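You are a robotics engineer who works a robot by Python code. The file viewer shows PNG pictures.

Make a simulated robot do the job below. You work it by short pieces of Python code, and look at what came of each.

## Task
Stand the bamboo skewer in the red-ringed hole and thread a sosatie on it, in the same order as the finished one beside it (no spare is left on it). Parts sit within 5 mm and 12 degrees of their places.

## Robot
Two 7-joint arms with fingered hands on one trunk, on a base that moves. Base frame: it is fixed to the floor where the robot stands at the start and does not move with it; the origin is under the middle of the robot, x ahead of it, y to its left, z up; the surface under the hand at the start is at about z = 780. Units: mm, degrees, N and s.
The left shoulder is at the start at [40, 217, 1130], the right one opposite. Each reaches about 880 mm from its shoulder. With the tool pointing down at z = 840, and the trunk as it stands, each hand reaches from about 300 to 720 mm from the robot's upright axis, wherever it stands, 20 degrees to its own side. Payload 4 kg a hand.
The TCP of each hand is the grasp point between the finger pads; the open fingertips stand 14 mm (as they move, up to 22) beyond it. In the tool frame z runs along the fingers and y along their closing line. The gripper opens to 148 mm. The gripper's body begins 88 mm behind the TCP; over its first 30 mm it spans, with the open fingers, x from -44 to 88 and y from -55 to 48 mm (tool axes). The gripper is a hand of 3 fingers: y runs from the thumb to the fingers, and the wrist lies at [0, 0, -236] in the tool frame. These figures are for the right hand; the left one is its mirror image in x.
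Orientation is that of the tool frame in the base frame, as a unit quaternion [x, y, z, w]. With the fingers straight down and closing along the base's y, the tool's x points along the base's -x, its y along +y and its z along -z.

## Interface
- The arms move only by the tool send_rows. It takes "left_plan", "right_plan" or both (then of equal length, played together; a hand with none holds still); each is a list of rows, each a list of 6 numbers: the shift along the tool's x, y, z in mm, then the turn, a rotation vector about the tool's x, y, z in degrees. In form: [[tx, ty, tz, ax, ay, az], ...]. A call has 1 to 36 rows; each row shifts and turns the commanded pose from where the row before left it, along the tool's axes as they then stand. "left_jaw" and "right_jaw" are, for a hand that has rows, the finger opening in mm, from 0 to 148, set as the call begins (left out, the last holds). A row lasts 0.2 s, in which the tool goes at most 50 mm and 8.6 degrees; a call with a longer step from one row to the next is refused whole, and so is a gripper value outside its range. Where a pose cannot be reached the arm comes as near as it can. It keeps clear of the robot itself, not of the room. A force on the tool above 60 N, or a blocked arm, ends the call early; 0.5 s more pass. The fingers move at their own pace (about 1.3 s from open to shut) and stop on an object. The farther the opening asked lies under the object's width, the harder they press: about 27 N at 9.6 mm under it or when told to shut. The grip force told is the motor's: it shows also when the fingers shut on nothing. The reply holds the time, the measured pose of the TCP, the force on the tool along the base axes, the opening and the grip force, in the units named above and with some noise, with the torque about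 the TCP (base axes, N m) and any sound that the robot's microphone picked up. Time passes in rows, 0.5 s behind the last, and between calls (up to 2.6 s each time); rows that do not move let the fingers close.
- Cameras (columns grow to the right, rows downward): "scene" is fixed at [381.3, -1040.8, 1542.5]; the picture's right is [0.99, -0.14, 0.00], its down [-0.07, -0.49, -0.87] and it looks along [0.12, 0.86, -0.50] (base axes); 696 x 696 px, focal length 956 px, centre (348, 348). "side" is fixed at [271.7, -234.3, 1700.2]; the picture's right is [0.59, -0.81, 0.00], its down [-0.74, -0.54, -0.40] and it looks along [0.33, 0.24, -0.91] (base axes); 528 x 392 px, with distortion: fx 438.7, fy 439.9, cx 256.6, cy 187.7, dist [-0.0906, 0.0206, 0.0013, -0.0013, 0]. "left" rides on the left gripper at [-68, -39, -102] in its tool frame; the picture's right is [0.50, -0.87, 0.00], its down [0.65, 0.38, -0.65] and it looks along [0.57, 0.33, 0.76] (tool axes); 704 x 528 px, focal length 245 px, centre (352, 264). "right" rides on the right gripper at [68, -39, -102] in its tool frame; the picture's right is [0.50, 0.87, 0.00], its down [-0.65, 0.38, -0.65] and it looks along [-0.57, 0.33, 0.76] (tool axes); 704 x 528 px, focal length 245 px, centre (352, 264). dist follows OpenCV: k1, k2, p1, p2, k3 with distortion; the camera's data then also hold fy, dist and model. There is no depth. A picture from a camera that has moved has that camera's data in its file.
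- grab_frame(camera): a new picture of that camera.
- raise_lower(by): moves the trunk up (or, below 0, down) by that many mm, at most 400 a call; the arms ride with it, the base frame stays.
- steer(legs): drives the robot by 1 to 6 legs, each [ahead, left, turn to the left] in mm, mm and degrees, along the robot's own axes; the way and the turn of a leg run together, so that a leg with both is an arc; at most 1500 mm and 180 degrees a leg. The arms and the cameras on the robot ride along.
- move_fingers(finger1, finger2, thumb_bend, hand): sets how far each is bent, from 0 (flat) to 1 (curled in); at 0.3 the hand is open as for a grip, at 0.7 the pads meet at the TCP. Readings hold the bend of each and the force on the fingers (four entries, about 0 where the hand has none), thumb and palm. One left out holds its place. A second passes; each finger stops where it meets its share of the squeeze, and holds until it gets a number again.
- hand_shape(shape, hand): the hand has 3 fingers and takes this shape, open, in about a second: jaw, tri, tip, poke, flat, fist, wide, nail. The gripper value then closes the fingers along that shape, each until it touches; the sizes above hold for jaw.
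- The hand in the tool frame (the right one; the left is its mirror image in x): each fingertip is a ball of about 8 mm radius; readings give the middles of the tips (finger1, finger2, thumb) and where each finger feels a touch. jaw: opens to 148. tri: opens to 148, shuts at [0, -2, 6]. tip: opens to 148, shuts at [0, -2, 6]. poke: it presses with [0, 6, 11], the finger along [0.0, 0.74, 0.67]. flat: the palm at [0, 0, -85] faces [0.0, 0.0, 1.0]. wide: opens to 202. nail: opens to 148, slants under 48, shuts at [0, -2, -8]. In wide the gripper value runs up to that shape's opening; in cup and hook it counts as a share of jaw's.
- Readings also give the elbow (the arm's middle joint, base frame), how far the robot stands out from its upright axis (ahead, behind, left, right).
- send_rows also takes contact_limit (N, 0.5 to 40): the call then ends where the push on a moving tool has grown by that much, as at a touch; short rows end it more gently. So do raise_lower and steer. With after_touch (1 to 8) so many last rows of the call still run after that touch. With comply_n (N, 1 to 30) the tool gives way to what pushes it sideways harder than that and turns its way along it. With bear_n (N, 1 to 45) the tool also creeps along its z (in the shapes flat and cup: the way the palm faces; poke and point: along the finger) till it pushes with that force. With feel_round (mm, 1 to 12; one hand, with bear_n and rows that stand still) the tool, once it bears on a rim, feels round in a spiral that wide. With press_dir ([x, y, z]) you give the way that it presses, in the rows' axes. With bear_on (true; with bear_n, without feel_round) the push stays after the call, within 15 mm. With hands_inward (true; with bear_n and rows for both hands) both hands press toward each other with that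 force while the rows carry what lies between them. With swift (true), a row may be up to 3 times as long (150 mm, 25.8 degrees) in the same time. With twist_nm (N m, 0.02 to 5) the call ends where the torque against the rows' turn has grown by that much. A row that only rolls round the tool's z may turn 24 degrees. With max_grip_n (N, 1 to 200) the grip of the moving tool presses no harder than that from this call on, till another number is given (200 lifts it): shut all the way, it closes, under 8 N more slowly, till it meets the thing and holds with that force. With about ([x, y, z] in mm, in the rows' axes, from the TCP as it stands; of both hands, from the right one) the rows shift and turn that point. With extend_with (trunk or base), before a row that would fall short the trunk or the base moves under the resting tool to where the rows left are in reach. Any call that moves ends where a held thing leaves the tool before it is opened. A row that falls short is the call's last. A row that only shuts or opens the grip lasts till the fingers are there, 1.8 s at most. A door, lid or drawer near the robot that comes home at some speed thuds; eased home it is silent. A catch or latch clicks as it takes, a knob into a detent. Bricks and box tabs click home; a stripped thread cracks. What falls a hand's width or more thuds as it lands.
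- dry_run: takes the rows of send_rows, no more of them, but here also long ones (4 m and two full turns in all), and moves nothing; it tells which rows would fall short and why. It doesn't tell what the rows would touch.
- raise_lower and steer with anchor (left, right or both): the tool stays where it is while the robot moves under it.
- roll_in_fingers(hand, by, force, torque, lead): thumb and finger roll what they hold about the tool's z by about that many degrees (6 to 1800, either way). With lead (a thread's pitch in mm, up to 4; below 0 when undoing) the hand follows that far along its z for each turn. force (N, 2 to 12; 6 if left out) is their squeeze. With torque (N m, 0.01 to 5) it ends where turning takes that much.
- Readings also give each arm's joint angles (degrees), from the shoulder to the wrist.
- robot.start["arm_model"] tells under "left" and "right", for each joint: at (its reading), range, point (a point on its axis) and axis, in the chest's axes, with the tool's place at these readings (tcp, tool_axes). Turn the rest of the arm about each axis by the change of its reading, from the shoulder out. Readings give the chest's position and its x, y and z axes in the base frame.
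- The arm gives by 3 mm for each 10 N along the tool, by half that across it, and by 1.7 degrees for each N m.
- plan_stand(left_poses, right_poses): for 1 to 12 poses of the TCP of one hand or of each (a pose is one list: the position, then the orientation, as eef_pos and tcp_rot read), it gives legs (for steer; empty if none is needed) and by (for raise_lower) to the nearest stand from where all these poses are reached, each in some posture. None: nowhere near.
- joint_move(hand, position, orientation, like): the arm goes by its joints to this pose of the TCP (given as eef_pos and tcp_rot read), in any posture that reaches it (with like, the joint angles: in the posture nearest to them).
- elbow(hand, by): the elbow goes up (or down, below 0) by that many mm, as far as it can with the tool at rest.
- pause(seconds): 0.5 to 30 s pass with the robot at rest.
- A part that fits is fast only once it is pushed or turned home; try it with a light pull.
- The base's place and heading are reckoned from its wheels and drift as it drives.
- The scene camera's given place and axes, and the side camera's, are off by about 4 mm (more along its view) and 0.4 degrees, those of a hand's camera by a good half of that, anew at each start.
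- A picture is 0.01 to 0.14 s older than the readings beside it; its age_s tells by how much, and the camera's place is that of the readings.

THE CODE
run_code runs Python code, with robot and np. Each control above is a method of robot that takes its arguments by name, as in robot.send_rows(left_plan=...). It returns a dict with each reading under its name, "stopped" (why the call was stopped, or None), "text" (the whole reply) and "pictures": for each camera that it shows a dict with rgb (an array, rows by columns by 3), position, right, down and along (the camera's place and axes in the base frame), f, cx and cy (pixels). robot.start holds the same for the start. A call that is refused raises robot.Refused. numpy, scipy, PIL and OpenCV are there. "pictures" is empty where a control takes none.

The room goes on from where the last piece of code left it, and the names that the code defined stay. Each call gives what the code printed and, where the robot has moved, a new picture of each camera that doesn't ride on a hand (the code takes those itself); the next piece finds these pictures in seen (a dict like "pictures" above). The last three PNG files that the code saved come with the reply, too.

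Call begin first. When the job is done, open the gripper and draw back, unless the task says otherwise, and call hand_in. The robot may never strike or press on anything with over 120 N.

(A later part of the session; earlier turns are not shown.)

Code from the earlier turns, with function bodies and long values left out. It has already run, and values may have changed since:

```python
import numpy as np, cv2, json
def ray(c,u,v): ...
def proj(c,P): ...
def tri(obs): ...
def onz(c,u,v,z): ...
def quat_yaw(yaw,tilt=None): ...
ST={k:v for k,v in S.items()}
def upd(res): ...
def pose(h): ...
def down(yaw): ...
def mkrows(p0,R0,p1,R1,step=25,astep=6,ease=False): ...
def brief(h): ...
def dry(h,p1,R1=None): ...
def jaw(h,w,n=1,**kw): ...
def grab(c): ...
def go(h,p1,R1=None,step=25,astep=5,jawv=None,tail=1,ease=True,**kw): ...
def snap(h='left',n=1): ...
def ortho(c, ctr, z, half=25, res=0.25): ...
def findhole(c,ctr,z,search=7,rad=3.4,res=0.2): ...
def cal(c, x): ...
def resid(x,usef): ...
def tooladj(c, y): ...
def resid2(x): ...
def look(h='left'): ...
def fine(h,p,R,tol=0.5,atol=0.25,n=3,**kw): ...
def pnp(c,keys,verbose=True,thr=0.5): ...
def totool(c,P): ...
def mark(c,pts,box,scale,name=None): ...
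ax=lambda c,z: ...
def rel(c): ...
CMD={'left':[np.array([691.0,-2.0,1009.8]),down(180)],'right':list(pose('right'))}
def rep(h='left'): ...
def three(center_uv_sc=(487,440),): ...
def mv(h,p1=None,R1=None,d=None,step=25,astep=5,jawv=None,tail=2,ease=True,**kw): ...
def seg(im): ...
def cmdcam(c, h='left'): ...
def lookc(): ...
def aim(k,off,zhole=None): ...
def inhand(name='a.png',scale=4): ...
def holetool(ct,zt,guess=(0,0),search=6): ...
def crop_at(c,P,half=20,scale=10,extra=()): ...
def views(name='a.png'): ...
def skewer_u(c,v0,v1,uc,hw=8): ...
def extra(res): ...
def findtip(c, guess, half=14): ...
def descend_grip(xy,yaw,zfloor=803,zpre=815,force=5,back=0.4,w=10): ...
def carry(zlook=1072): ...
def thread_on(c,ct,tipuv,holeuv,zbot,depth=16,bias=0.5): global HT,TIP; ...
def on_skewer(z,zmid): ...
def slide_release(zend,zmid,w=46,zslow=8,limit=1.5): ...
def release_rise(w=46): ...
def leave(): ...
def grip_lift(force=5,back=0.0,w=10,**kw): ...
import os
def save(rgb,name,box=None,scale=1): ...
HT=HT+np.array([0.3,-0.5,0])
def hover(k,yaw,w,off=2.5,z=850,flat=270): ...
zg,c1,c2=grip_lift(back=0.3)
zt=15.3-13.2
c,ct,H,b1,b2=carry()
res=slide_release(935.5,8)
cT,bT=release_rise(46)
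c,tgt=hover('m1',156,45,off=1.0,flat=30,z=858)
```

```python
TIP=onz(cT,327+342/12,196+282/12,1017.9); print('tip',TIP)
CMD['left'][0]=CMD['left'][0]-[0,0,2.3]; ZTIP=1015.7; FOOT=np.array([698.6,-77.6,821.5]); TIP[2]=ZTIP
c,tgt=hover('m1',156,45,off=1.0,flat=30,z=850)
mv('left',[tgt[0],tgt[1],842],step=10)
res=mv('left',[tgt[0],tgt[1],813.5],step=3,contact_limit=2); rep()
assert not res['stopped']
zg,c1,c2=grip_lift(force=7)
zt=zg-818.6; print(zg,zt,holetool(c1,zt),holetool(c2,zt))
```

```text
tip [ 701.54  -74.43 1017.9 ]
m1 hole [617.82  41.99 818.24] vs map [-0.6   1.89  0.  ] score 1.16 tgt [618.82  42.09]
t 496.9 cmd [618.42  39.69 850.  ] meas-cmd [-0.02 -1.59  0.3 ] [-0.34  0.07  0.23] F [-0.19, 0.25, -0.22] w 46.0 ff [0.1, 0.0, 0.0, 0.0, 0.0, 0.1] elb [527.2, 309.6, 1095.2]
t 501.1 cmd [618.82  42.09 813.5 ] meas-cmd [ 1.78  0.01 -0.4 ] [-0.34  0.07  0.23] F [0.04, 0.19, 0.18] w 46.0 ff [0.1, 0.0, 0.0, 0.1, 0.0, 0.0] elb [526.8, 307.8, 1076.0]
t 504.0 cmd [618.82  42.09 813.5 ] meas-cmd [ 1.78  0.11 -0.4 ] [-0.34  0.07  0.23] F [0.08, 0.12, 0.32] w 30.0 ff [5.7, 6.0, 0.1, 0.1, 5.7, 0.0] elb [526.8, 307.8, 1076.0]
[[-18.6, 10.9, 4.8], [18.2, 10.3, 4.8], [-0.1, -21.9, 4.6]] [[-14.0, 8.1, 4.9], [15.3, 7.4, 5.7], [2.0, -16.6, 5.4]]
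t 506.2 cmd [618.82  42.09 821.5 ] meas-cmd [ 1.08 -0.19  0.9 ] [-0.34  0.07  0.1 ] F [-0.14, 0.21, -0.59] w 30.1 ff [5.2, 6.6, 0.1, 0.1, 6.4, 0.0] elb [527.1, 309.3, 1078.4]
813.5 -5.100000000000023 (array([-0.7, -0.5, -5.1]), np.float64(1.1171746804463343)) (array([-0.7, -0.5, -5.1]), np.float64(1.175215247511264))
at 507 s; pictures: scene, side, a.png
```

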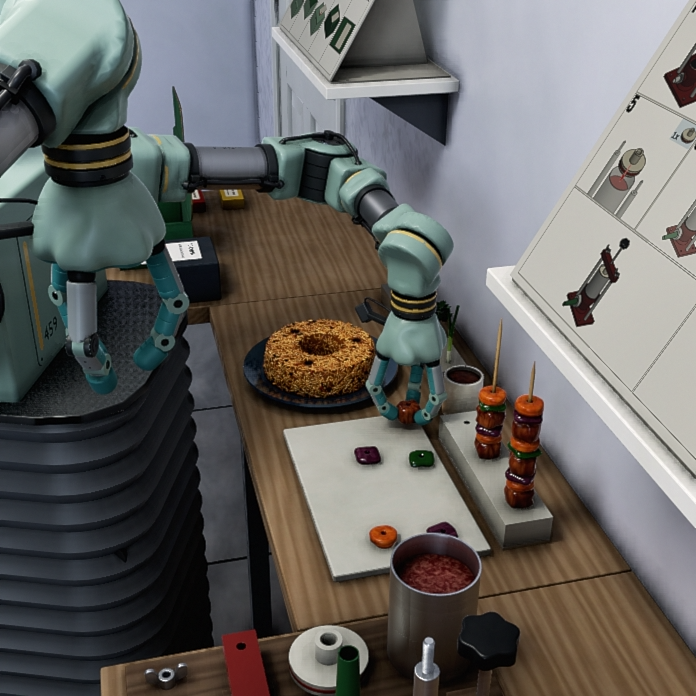

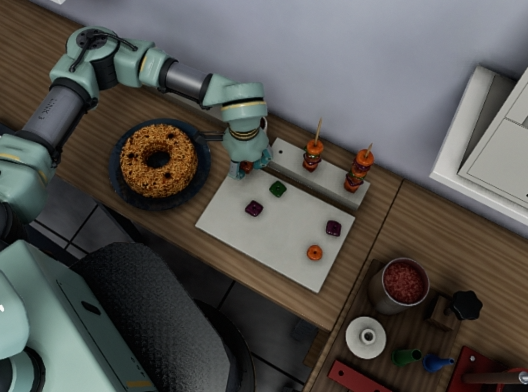

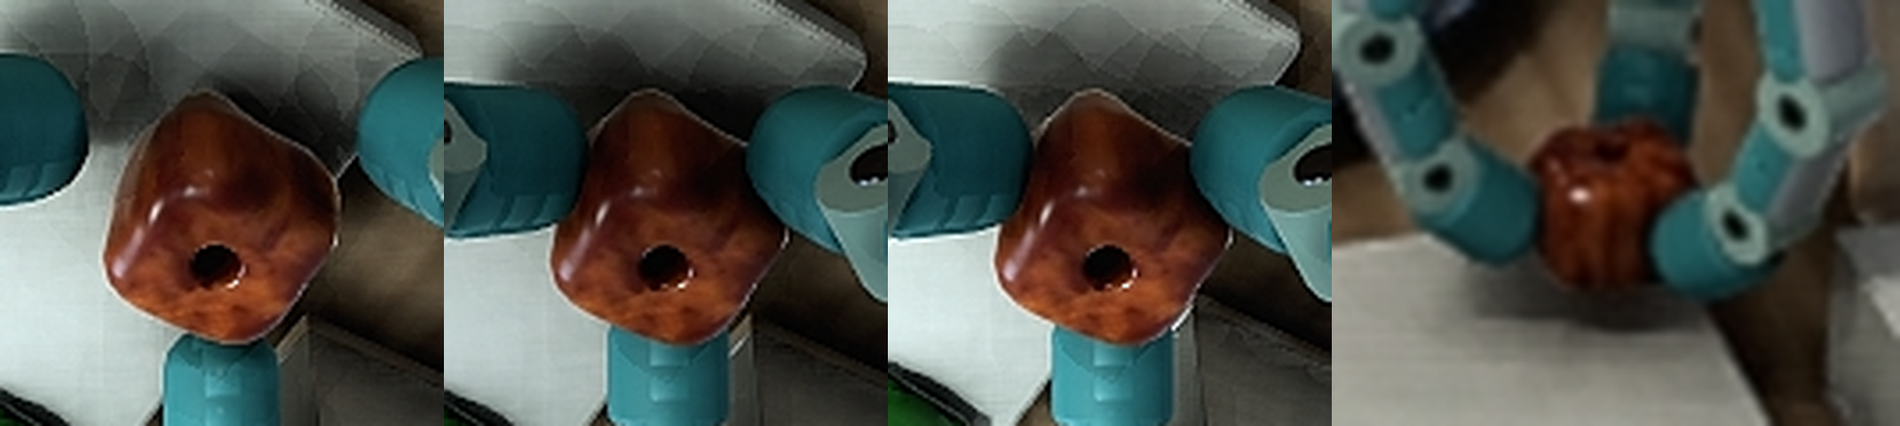

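```python
mv('left',d=[-5,0,36],step=8,tail=0); mv('left',[570,-25,865],step=14,tail=0)
c,ct,H,b1,b2=carry(1085)
```

```text
t 518.2 cmd [ 701.54  -74.43 1085.  ] meas-cmd [0.56 1.43 0.1 ] [-0.   -0.23  0.  ] F [-0.04, -0.02, 0.39] w 30.2 ff [4.5, 6.5, 0.0, 0.0, 6.5, 0.1] elb [534.6, 147.1, 1255.2]
box tip (np.int64(331), np.int64(173), np.int64(371), np.int64(213)) box hole (np.int64(332), np.int64(236), np.int64(372), np.int64(276)) H [-0.3 -0.5 -5.1]
at 519 s; pictures: scene, side, a.png
```

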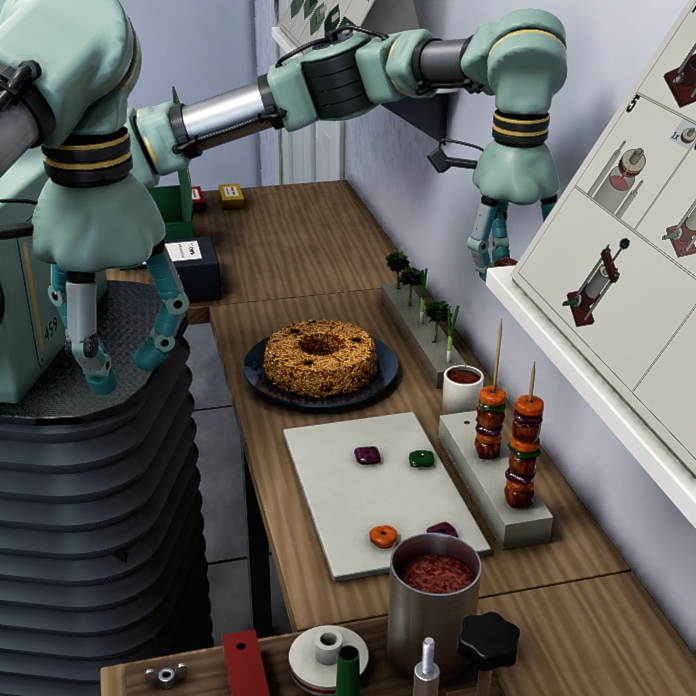

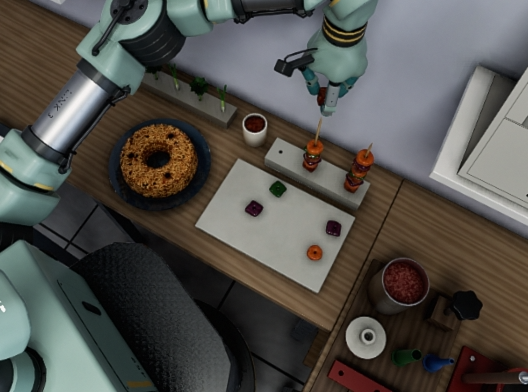

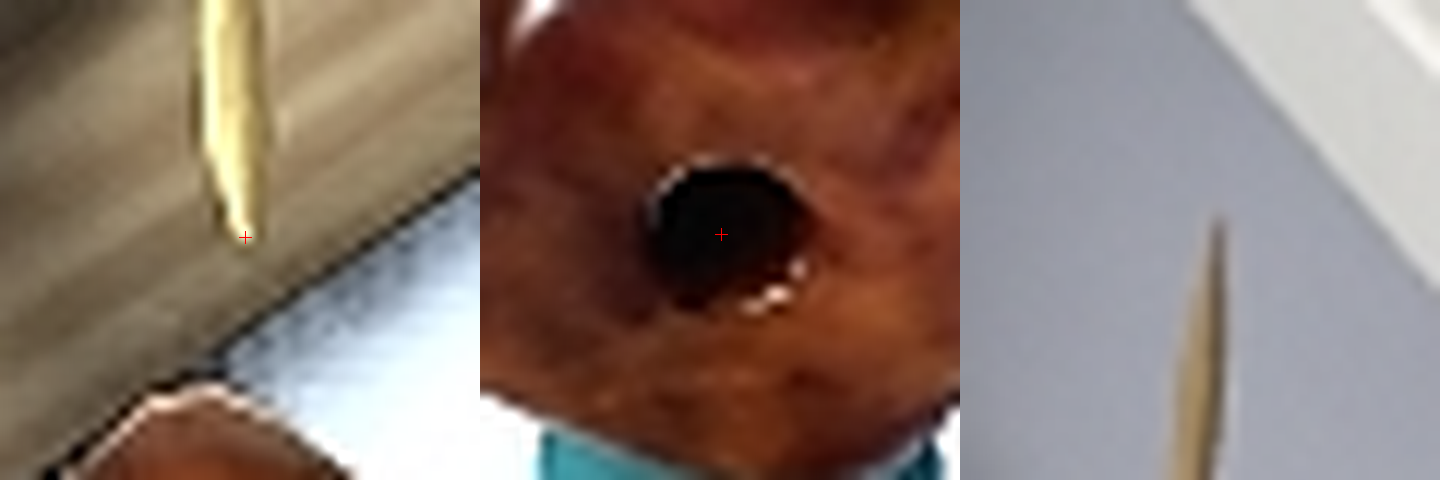

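```python
res=thread_on(c,ct,(331+246/12,173+243/12),(332+245/12,236+236/12),zbot=21.5,depth=31,bias=0.7)
```

```text
tip [ 701.89  -74.58 1015.7 ] hole [ 0.48 -0.24 -5.1 ] tg [701.41 -74.82]
t 521.7 cmd [ 701.41  -74.82 1042.2 ] meas-cmd [ 0.89  0.52 -0.6 ] [-0.   -0.23  0.  ] F [0.06, 0.02, -0.22] w 29.8 ff [3.9, 6.2, 0.0, 0.1, 6.4, 0.1] elb [544.9, 155.2, 1223.8]
t 528.8 cmd [ 701.41  -74.82 1006.2 ] meas-cmd [ 1.19 -0.78  0.6 ] [-0.   -0.23  0.  ] F [0.02, 0.07, -0.34] w 29.7 ff [4.0, 6.8, 0.0, 0.1, 6.7, 0.0] elb [551.8, 160.4, 1199.1]
at 529 s; pictures: scene, side, a.png
```

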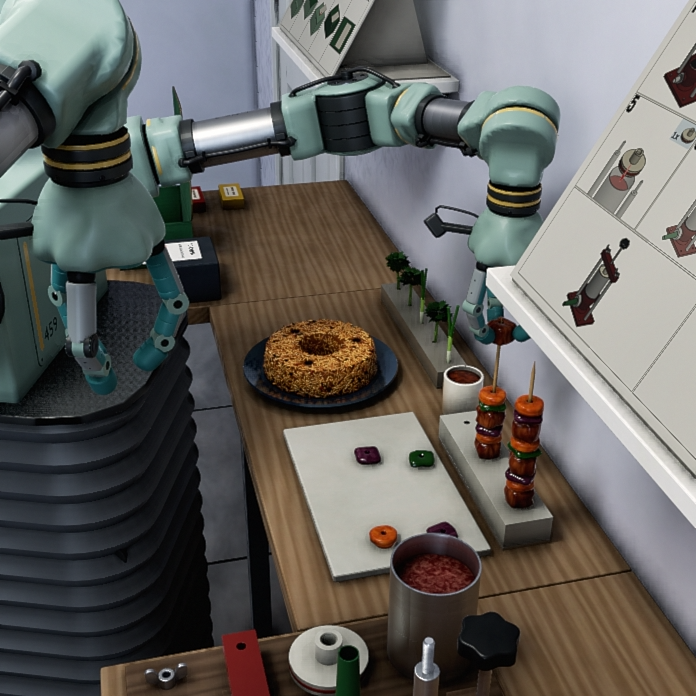

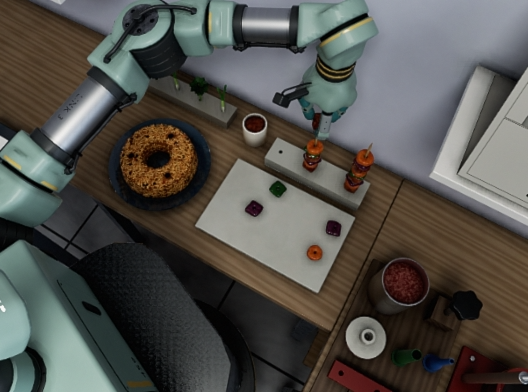

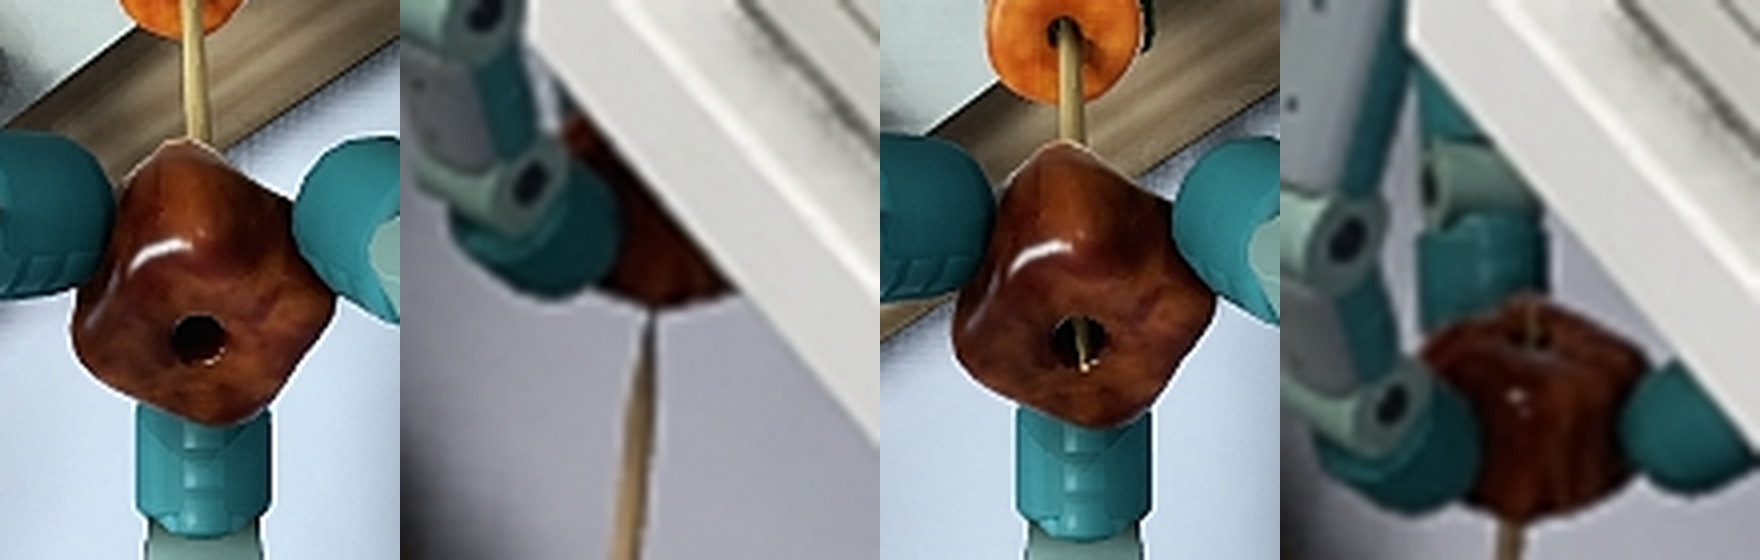

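```python
res=slide_release(934.5,8,zslow=12,limit=2)
assert CMD['left'][0][2]<945
print('rest z',CMD['left'][0][2])
cT,bT=release_rise(46)
os.replace('a.png','b.png')
leave(); mv('left',[560,-45,920],down(120),jawv=49,tail=0)
c,tgt=hover('p2',120,49,off=2.0,flat=150,z=850)
```

```text
t 534.4 cmd [700.1  -76.02 946.5 ] meas-cmd [-0.2   0.92  0.4 ] [-0.   -0.23  0.  ] F [0.36, -0.15, -0.43] w 29.6 ff [4.3, 6.5, 0.0, 0.0, 6.8, 0.0] elb [554.6, 168.6, 1161.8]
t 537.6 cmd [699.9  -76.21 934.5 ] meas-cmd [1.4  0.11 1.2 ] [-0.   -0.23  0.  ] F [0.08, -0.09, -0.12] w 29.7 ff [4.6, 6.6, 0.0, 0.0, 6.9, 0.0] elb [555.2, 168.9, 1149.4]
rest z 934.5
[]
t 540.3 cmd [699.9  -76.21 934.5 ] meas-cmd [ 1.5  -0.09  1.  ] [-0.   -0.23  0.  ] F [-0.21, 0.06, -0.16] w 44.9 ff [0.1, 0.0, 0.1, 0.0, 0.0, 0.0] elb [555.2, 168.9, 1149.4]
t 546.5 cmd [ 699.9   -76.21 1050.  ] meas-cmd [0.3  0.21 0.7 ] [-0.   -0.23  0.  ] F [0.03, -0.05, 0.06] w 44.9 ff [0.0, 0.0, 0.1, 0.1, 0.0, 0.1] elb [542.9, 151.7, 1230.8]
box (np.int64(330), np.int64(193), np.int64(380), np.int64(243))
p2 hole [550.06 -28.78 805.42] vs map [-0.5  1.6  0. ] score 1.16 tgt [550.06 -26.78]
t 555.9 cmd [549.56 -28.88 850.  ] meas-cmd [ 0.14 -0.72  0.7 ] [0.31 0.08 0.25] F [0.06, -0.16, 0.14] w 48.7 ff [0.1, 0.0, 0.0, 0.0, 0.0, 0.0] elb [549.2, 251.7, 1103.8]
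at 556 s; pictures: scene, side, b.png, a.png
```

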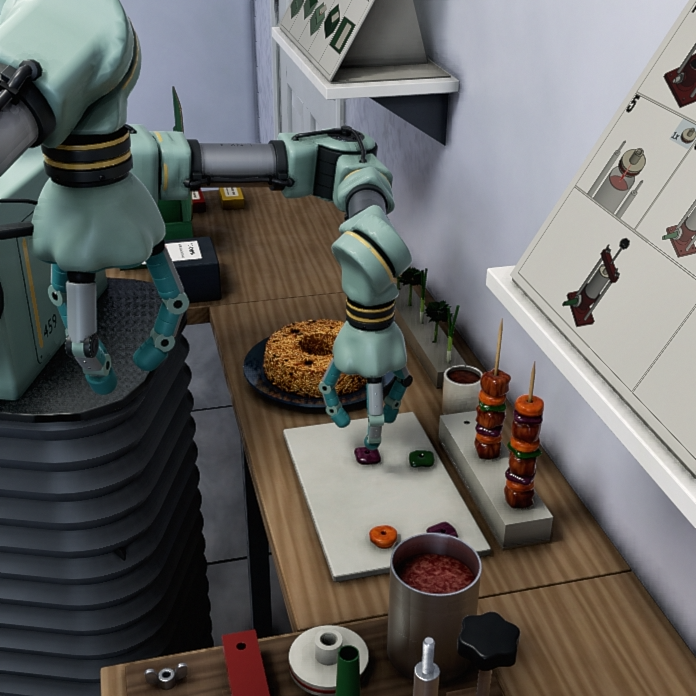

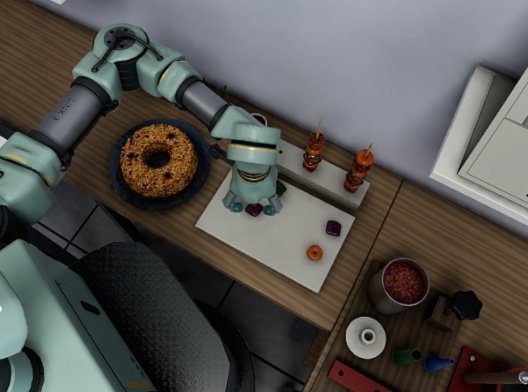

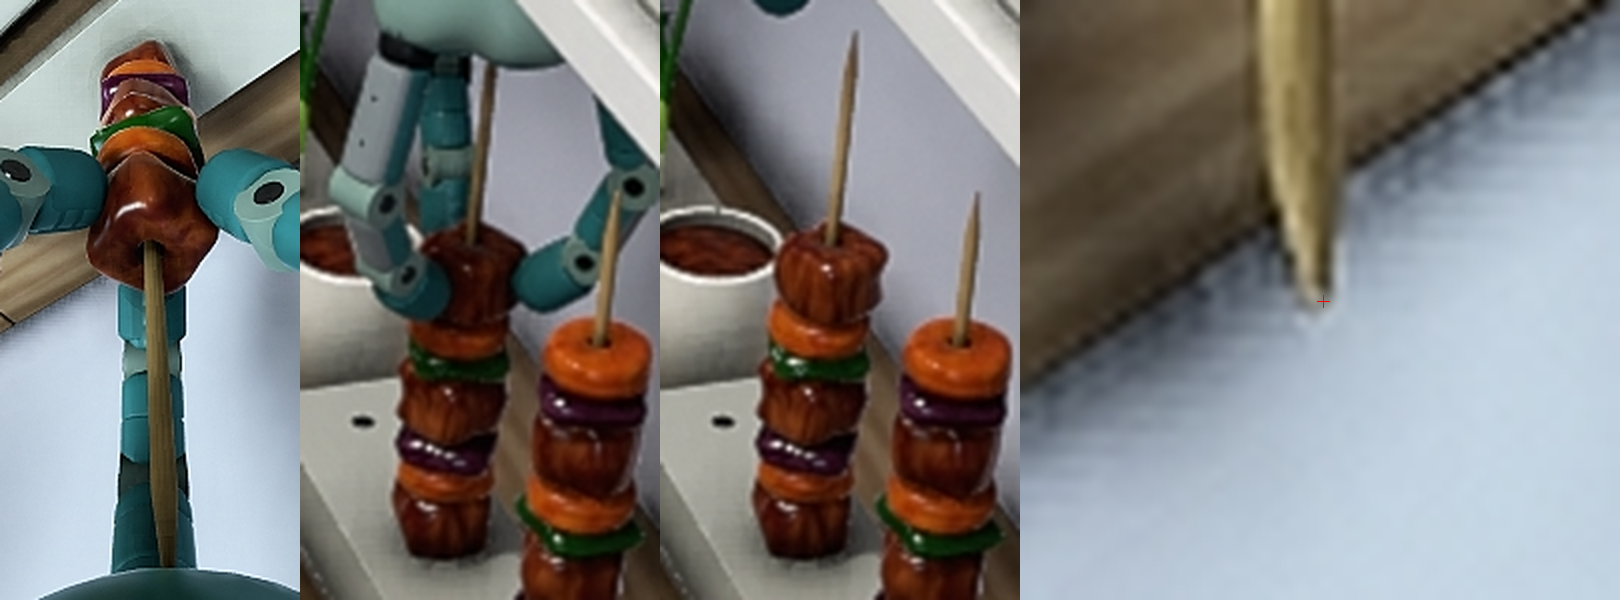

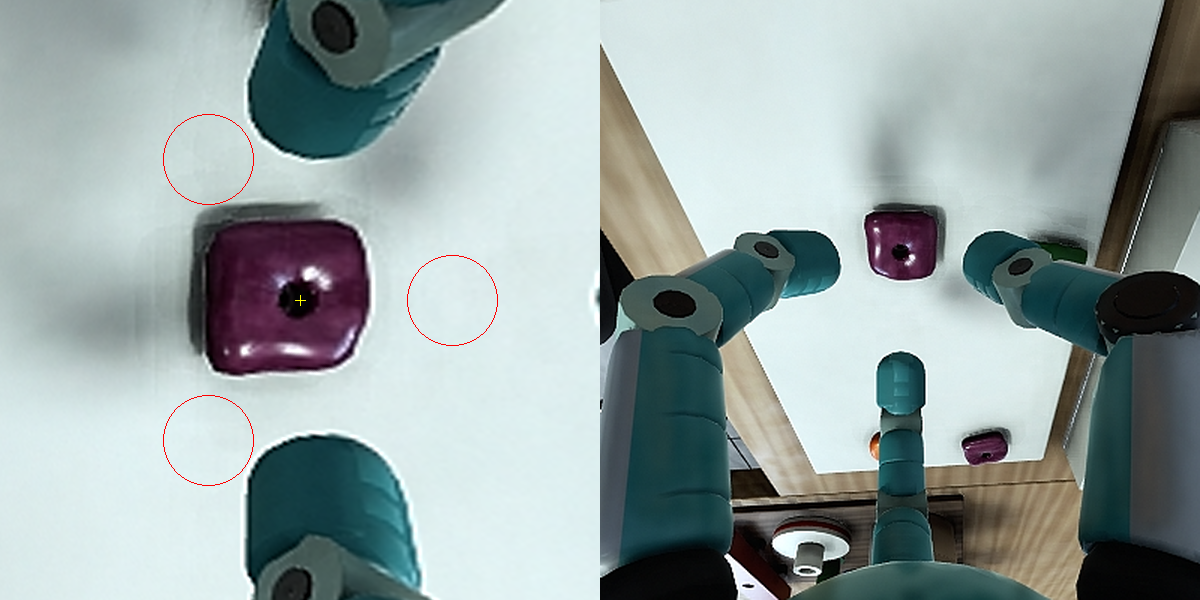

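```python
TIP=onz(cT,330+294/12,193+311/12,ZTIP); print('tip',TIP)
upd(robot.hand_shape(shape='nail',hand='left')); jaw('left',46,4); rep(); print(ST['left_fingertips'])
res=descend_grip(tgt+[0,0.3],120,zfloor=788,zpre=806)
print(ST['left_fingertips'])
c0=inhand(); s=grab('scene')
save(np.hstack([mark(c0,[],(270,180,440,330),4),mark(s,[],(320,405,420,480),8)]),'a.png')
```

```text
tip [ 702.12  -75.28 1015.7 ]
t 559.9 cmd [549.56 -28.88 850.  ] meas-cmd [ 0.14 -0.72  0.8 ] [0.16 0.04 0.25] F [-0.06, 0.11, -0.1] w 47.3 ff [0.0, 0.0, 0.1, 0.0, 0.2, 0.0] elb [549.2, 251.7, 1103.8]
[[-26.8, 15.8, -8.4], [27.2, 15.2, -8.2], [0.0, -31.1, -8.1]]
STOPPED: stopped in row 21 (left hand): the force on the tool changed by as much as was asked; the commanded pose now lies on the row's line, as far along as the tool got
t 568.5 cmd [550.06 -26.48 791.  ] meas-cmd [0.94 0.18 0.  ] [0.06 0.1  0.25] F [-0.03, -0.2, -0.31] w 47.6 ff [0.0, 1.0, 0.1, 0.0, 0.0, 0.0] elb [542.1, 250.9, 1064.7]
[None, [23.0, 13.3, -0.1], None]
[[-26.8, 15.8, -8.4], [27.2, 15.2, -8.2], [0.0, -31.1, -8.1]]
at 569 s; pictures: scene, side, a.png
```

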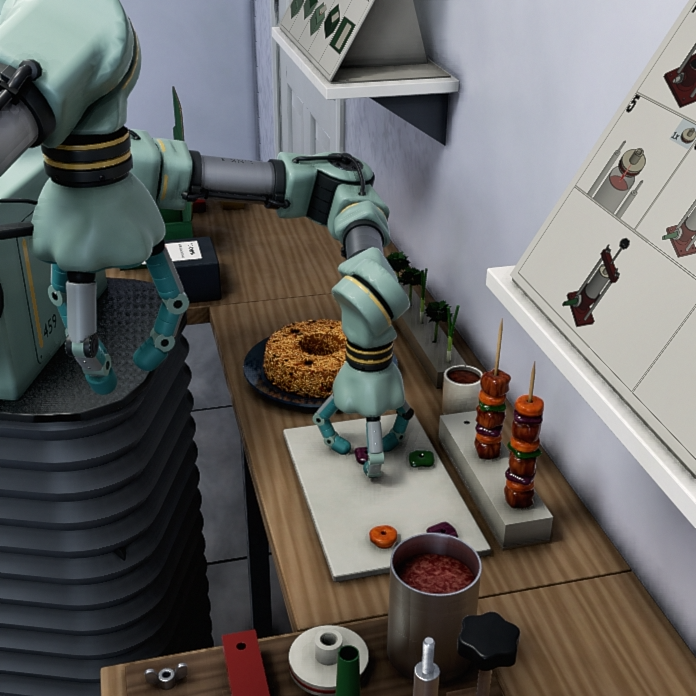

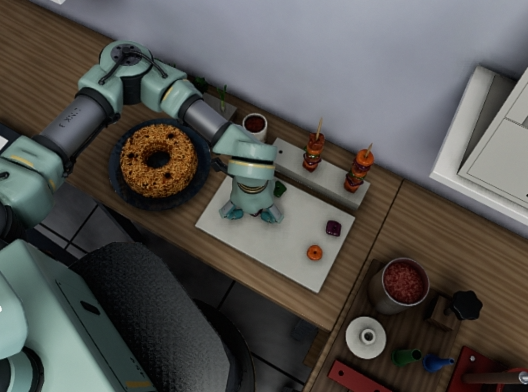

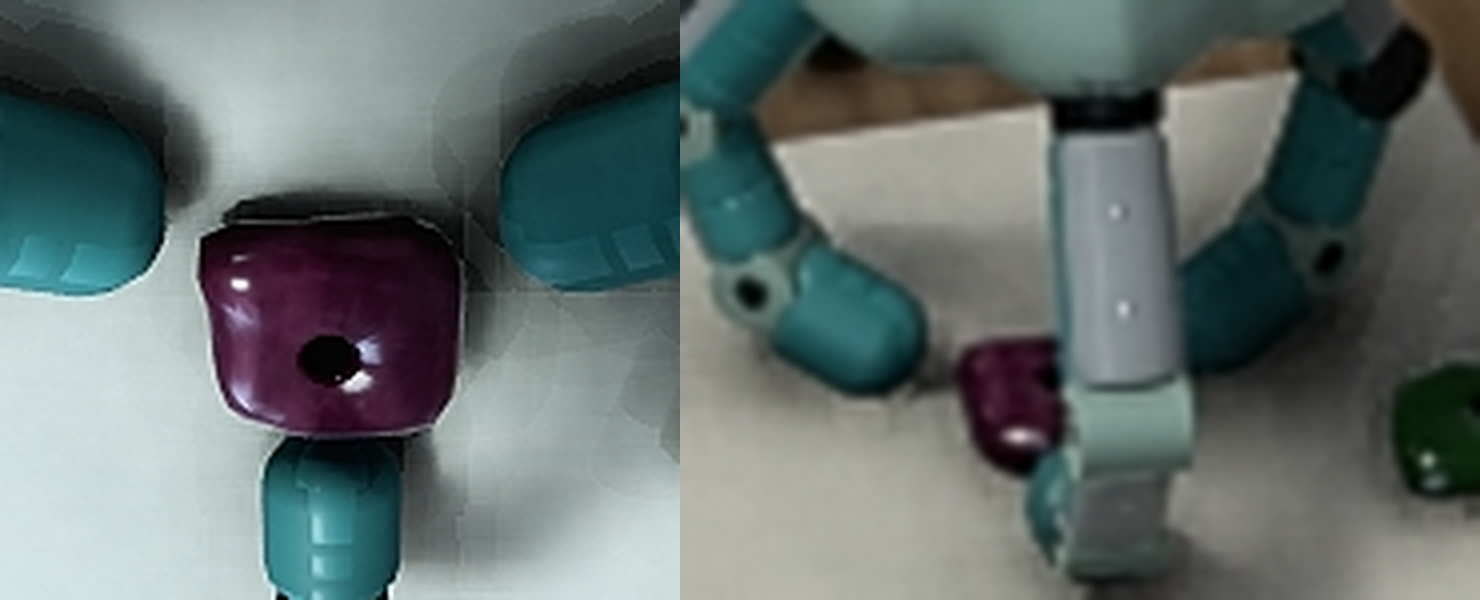

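```python
res=upd(robot.send_rows(left_plan=[[0]*6]*8,left_jaw=10,max_grip_n=5,bear_n=3)); print(extra(res)); rep(); print(ST['left_fingertips'],res.get('left_touch'))
c1=inhand()
res=mv('left',d=[0,0,10],step=2.5); rep(); print(ST['left_fingertips'],res.get('left_touch'))
c2=inhand(); res=upd(robot.pause(seconds=3)); c3=inhand(); rep(); print(ST['left_fingertips'],res.get('left_touch')); s=grab('scene')
save(np.hstack([mark(x,[],(290,200,415,320),4) for x in (c1,c2,c3)]+[mark(s,[],(330,415,410,475),8)]),'a.png')
zt=-12.0; print(holetool(c1,zt),holetool(c2,zt),holetool(c3,zt))
```

```text
[]
t 571.2 cmd [550.06 -26.48 791.  ] meas-cmd [ 0.14 -0.62  0.1 ] [0.16 0.04 0.25] F [-0.22, 0.05, 2.04] w 32.3 ff [4.9, 4.5, 0.0, 0.0, 4.5, 0.0] elb [540.7, 253.2, 1063.5]
[[-20.4, 11.6, -9.2], [20.3, 11.0, -9.2], [0.5, -23.9, -10.1]] [[-17.3, 6.9, -6.4], [15.0, 8.2, -6.3], [-2.4, -20.1, -7.2]]
t 573.4 cmd [550.06 -26.48 801.  ] meas-cmd [ 0.14 -1.32 -1.2 ] [0.31 0.08 0.25] F [-0.64, -0.4, -0.02] w 32.2 ff [3.9, 2.2, 0.0, 0.0, 4.1, 0.0] elb [543.3, 248.4, 1069.2]
[[-21.4, 11.7, -9.1], [20.3, 11.0, -9.2], [-0.1, -24.9, -8.4]] [[-17.3, 6.1, -9.2], [15.5, 7.1, -9.1], [-0.9, -19.4, -9.6]]
t 577.4 cmd [550.06 -26.48 801.  ] meas-cmd [ 0.24 -1.22 -1.2 ] [0.16 0.04 0.25] F [-0.06, -0.23, -0.01] w 31.7 ff [3.7, 2.0, 0.0, 0.1, 4.5, 0.1] elb [543.3, 248.4, 1069.2]
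[[-20.5, 10.7, -8.0], [20.3, 11.0, -9.2], [0.1, -24.5, -9.7]] [[-17.0, 6.0, -7.9], [15.1, 6.0, -8.8], [-2.1, -19.7, -8.5]]
(array([  1.5,  -0.9, -12. ]), np.float64(1.1332968928000016)) (array([  1.1,  -1.5, -12. ]), np.float64(1.13625420679359)) (array([  1.1,  -1.3, -12. ]), np.float64(1.197265614974373))
at 577 s; pictures: scene, side, a.png
```

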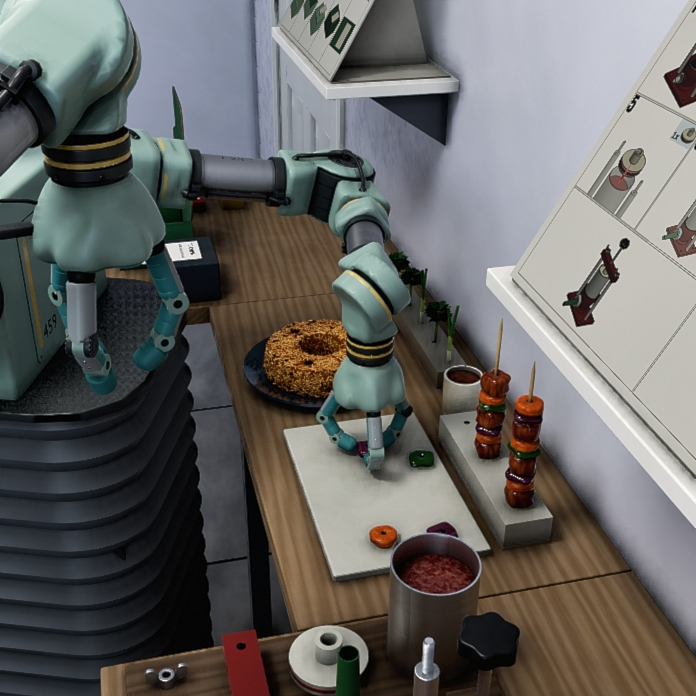

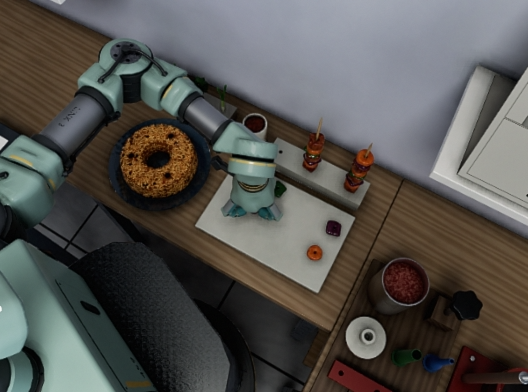

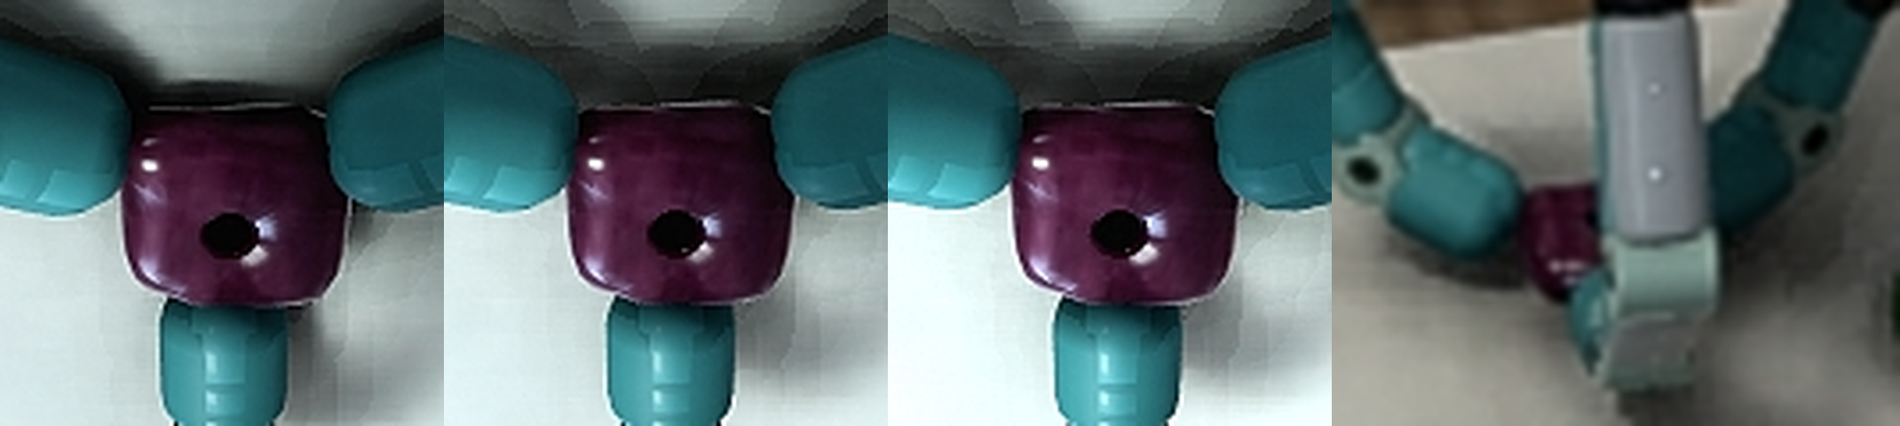

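```python
zt=-10.0
mv('left',d=[0,0,55],step=10,tail=0)
c,ct,H,b1,b2=carry(1062)
```

```text
t 588.5 cmd [ 702.12  -75.28 1062.  ] meas-cmd [ 0.88  0.58 -1.3 ] [-0.34  0.    0.23] F [-0.26, -0.08, 0.31] w 32.6 ff [3.5, 2.0, 0.0, 0.1, 4.2, 0.0] elb [542.8, 153.9, 1235.5]
box tip (np.int64(331), np.int64(188), np.int64(371), np.int64(228)) box hole (np.int64(334), np.int64(246), np.int64(374), np.int64(286)) H [  2.7  -0.1 -10. ]
at 589 s; pictures: scene, side, a.png
```

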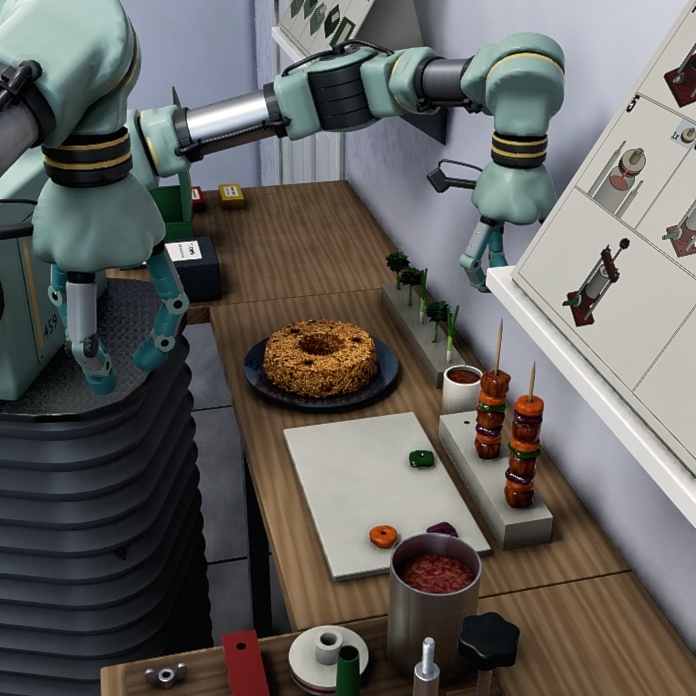

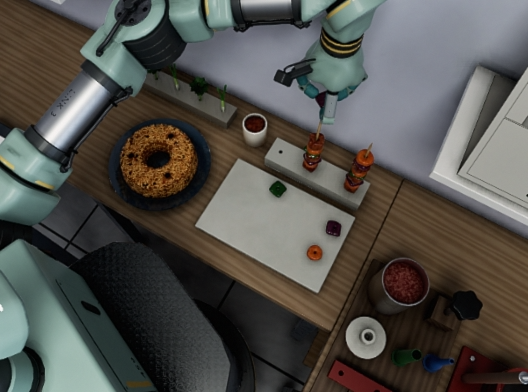

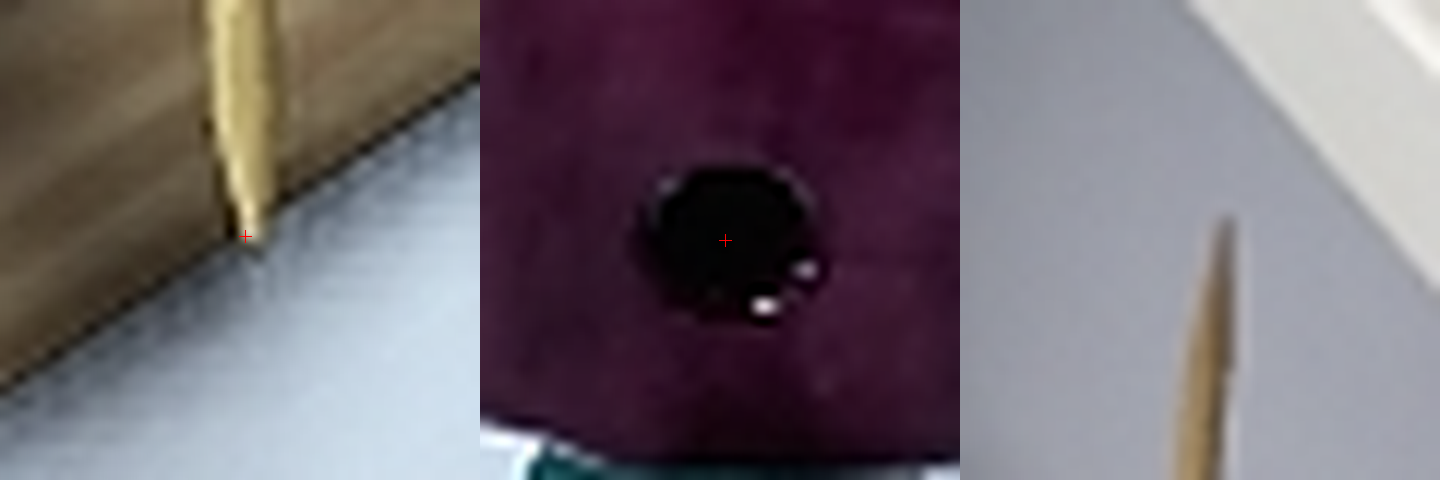

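```python
ZTIP=1016.7
res=thread_on(c,ct,(331+254/12,188+246/12),(334+249/12,246+241/12),zbot=0.5,depth=18,bias=0.3)
```

```text
tip [ 702.38  -74.88 1016.7 ] hole [  3.09  -0.07 -10.  ] tg [699.29 -74.95]
t 591.7 cmd [ 699.29  -74.95 1022.2 ] meas-cmd [ 0.41 -0.45  0.  ] [-0.34 -0.11  0.23] F [-0.23, 0.1, 0.1] w 32.6 ff [3.5, 2.0, 0.1, 0.0, 4.2, 0.0] elb [549.8, 161.0, 1209.2]
t 596.8 cmd [699.29 -74.95 999.2 ] meas-cmd [ 1.01 -1.95 -0.2 ] [-0.34 -0.11  0.23] F [0.21, -0.41, -0.22] w 32.2 ff [3.6, 2.0, 0.1, 0.1, 3.9, 0.0] elb [549.4, 162.1, 1193.6]
at 597 s; pictures: scene, side, a.png
```

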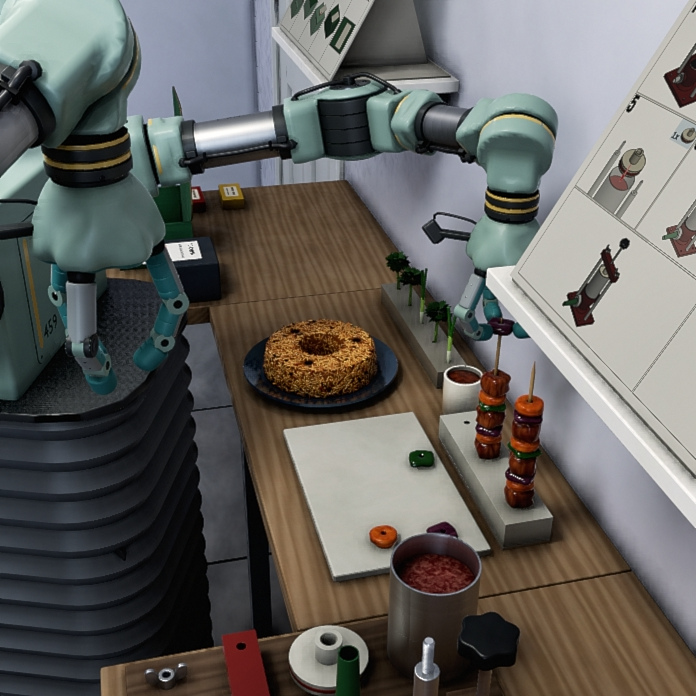

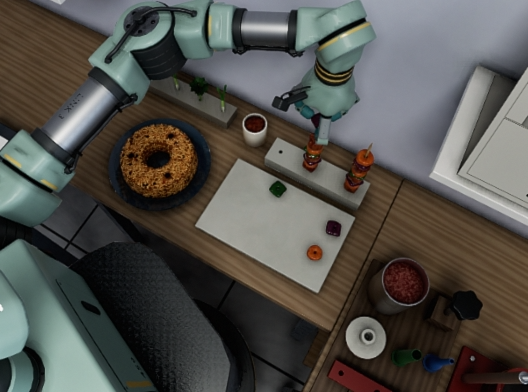

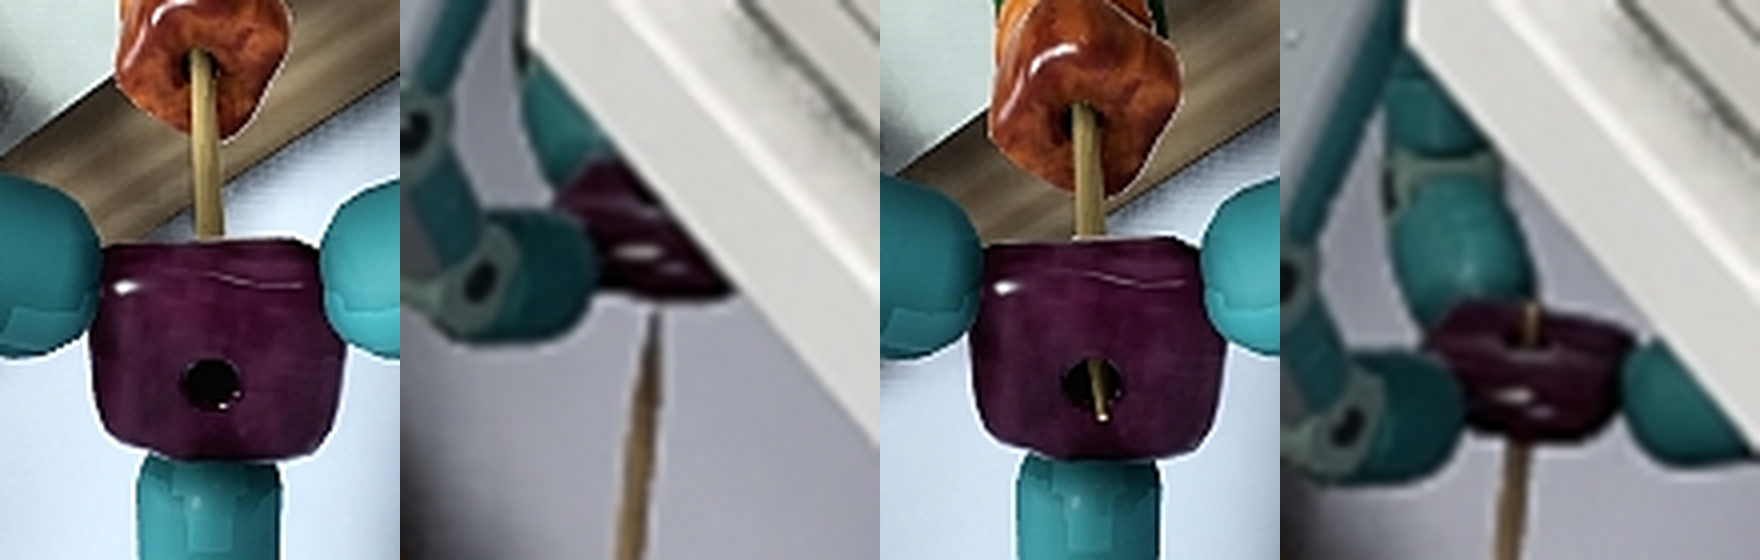

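```python
HT=HT+np.array([0.2,-0.4,0])
res=slide_release(936,-5,zslow=12,limit=2)
print('rest z',CMD['left'][0][2],res.get('left_touch'))
assert CMD['left'][0][2]<946
cT,bT=release_rise(46)
os.replace('a.png','b.png')
leave(); mv('left',[550,-130,940],down(170),tail=0)
upd(robot.hand_shape(shape='jaw',hand='left')); jaw('left',46,3)
c,tgt=hover('o3',170,46,off=0,z=850)
```

```text
t 601.7 cmd [697.86 -76.24 948.  ] meas-cmd [ 1.44 -1.26 -1.5 ] [-0.34 -0.11  0.23] F [-0.05, 0.25, 0.2] w 32.3 ff [3.5, 2.4, 0.0, 0.1, 4.0, 0.1] elb [553.9, 167.9, 1155.1]
STOPPED: stopped in row 13 (left hand): the force on the tool changed by as much as was asked; the commanded pose now lies on the row's line, as far along as the tool got
t 604.7 cmd [697.66 -76.38 937.69] meas-cmd [ 0.74 -1.62  0.01] [-0.34 -0.11  0.23] F [-0.05, 0.25, 0.2] w 32.3 ff [3.9, 1.7, 0.0, 0.0, 4.3, 0.0] elb [555.5, 169.4, 1150.8]
rest z 937.6918110115588 [[-17.1, 5.7, -8.8], [15.4, 6.8, -9.5], [-2.7, -19.7, -8.9]]
[]
t 607.2 cmd [697.66 -76.38 937.69] meas-cmd [ 0.74 -1.82 -0.09] [-0.34 -0.11  0.23] F [0.0, -0.06, 0.5] w 47.4 ff [0.1, 0.1, 0.1, 0.0, 0.0, 0.0] elb [555.5, 169.4, 1150.8]
t 613.4 cmd [ 697.66  -76.38 1050.  ] meas-cmd [ 0.44 -0.52  1.2 ] [-0.34 -0.11  0.23] F [0.05, 0.11, 0.01] w 47.4 ff [0.0, 0.0, 0.0, 0.1, 0.0, 0.1] elb [544.1, 154.0, 1227.2]
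box (np.int64(332), np.int64(197), np.int64(382), np.int64(247))
o3 hole [ 543.63 -191.11  806.14] vs map [-1.52  0.98  0.  ] score 1.04 tgt [ 543.63 -191.11]
t 625.3 cmd [ 544.15 -192.58  850.  ] meas-cmd [ 1.35 -0.92  0.9 ] [-0.11  0.01  0.24] F [0.02, -0.45, -0.01] w 46.6 ff [0.1, 0.0, 0.1, 0.0, 0.0, 0.1] elb [545.5, 90.9, 1085.7]
at 625 s; pictures: scene, side, b.png, a.png
```

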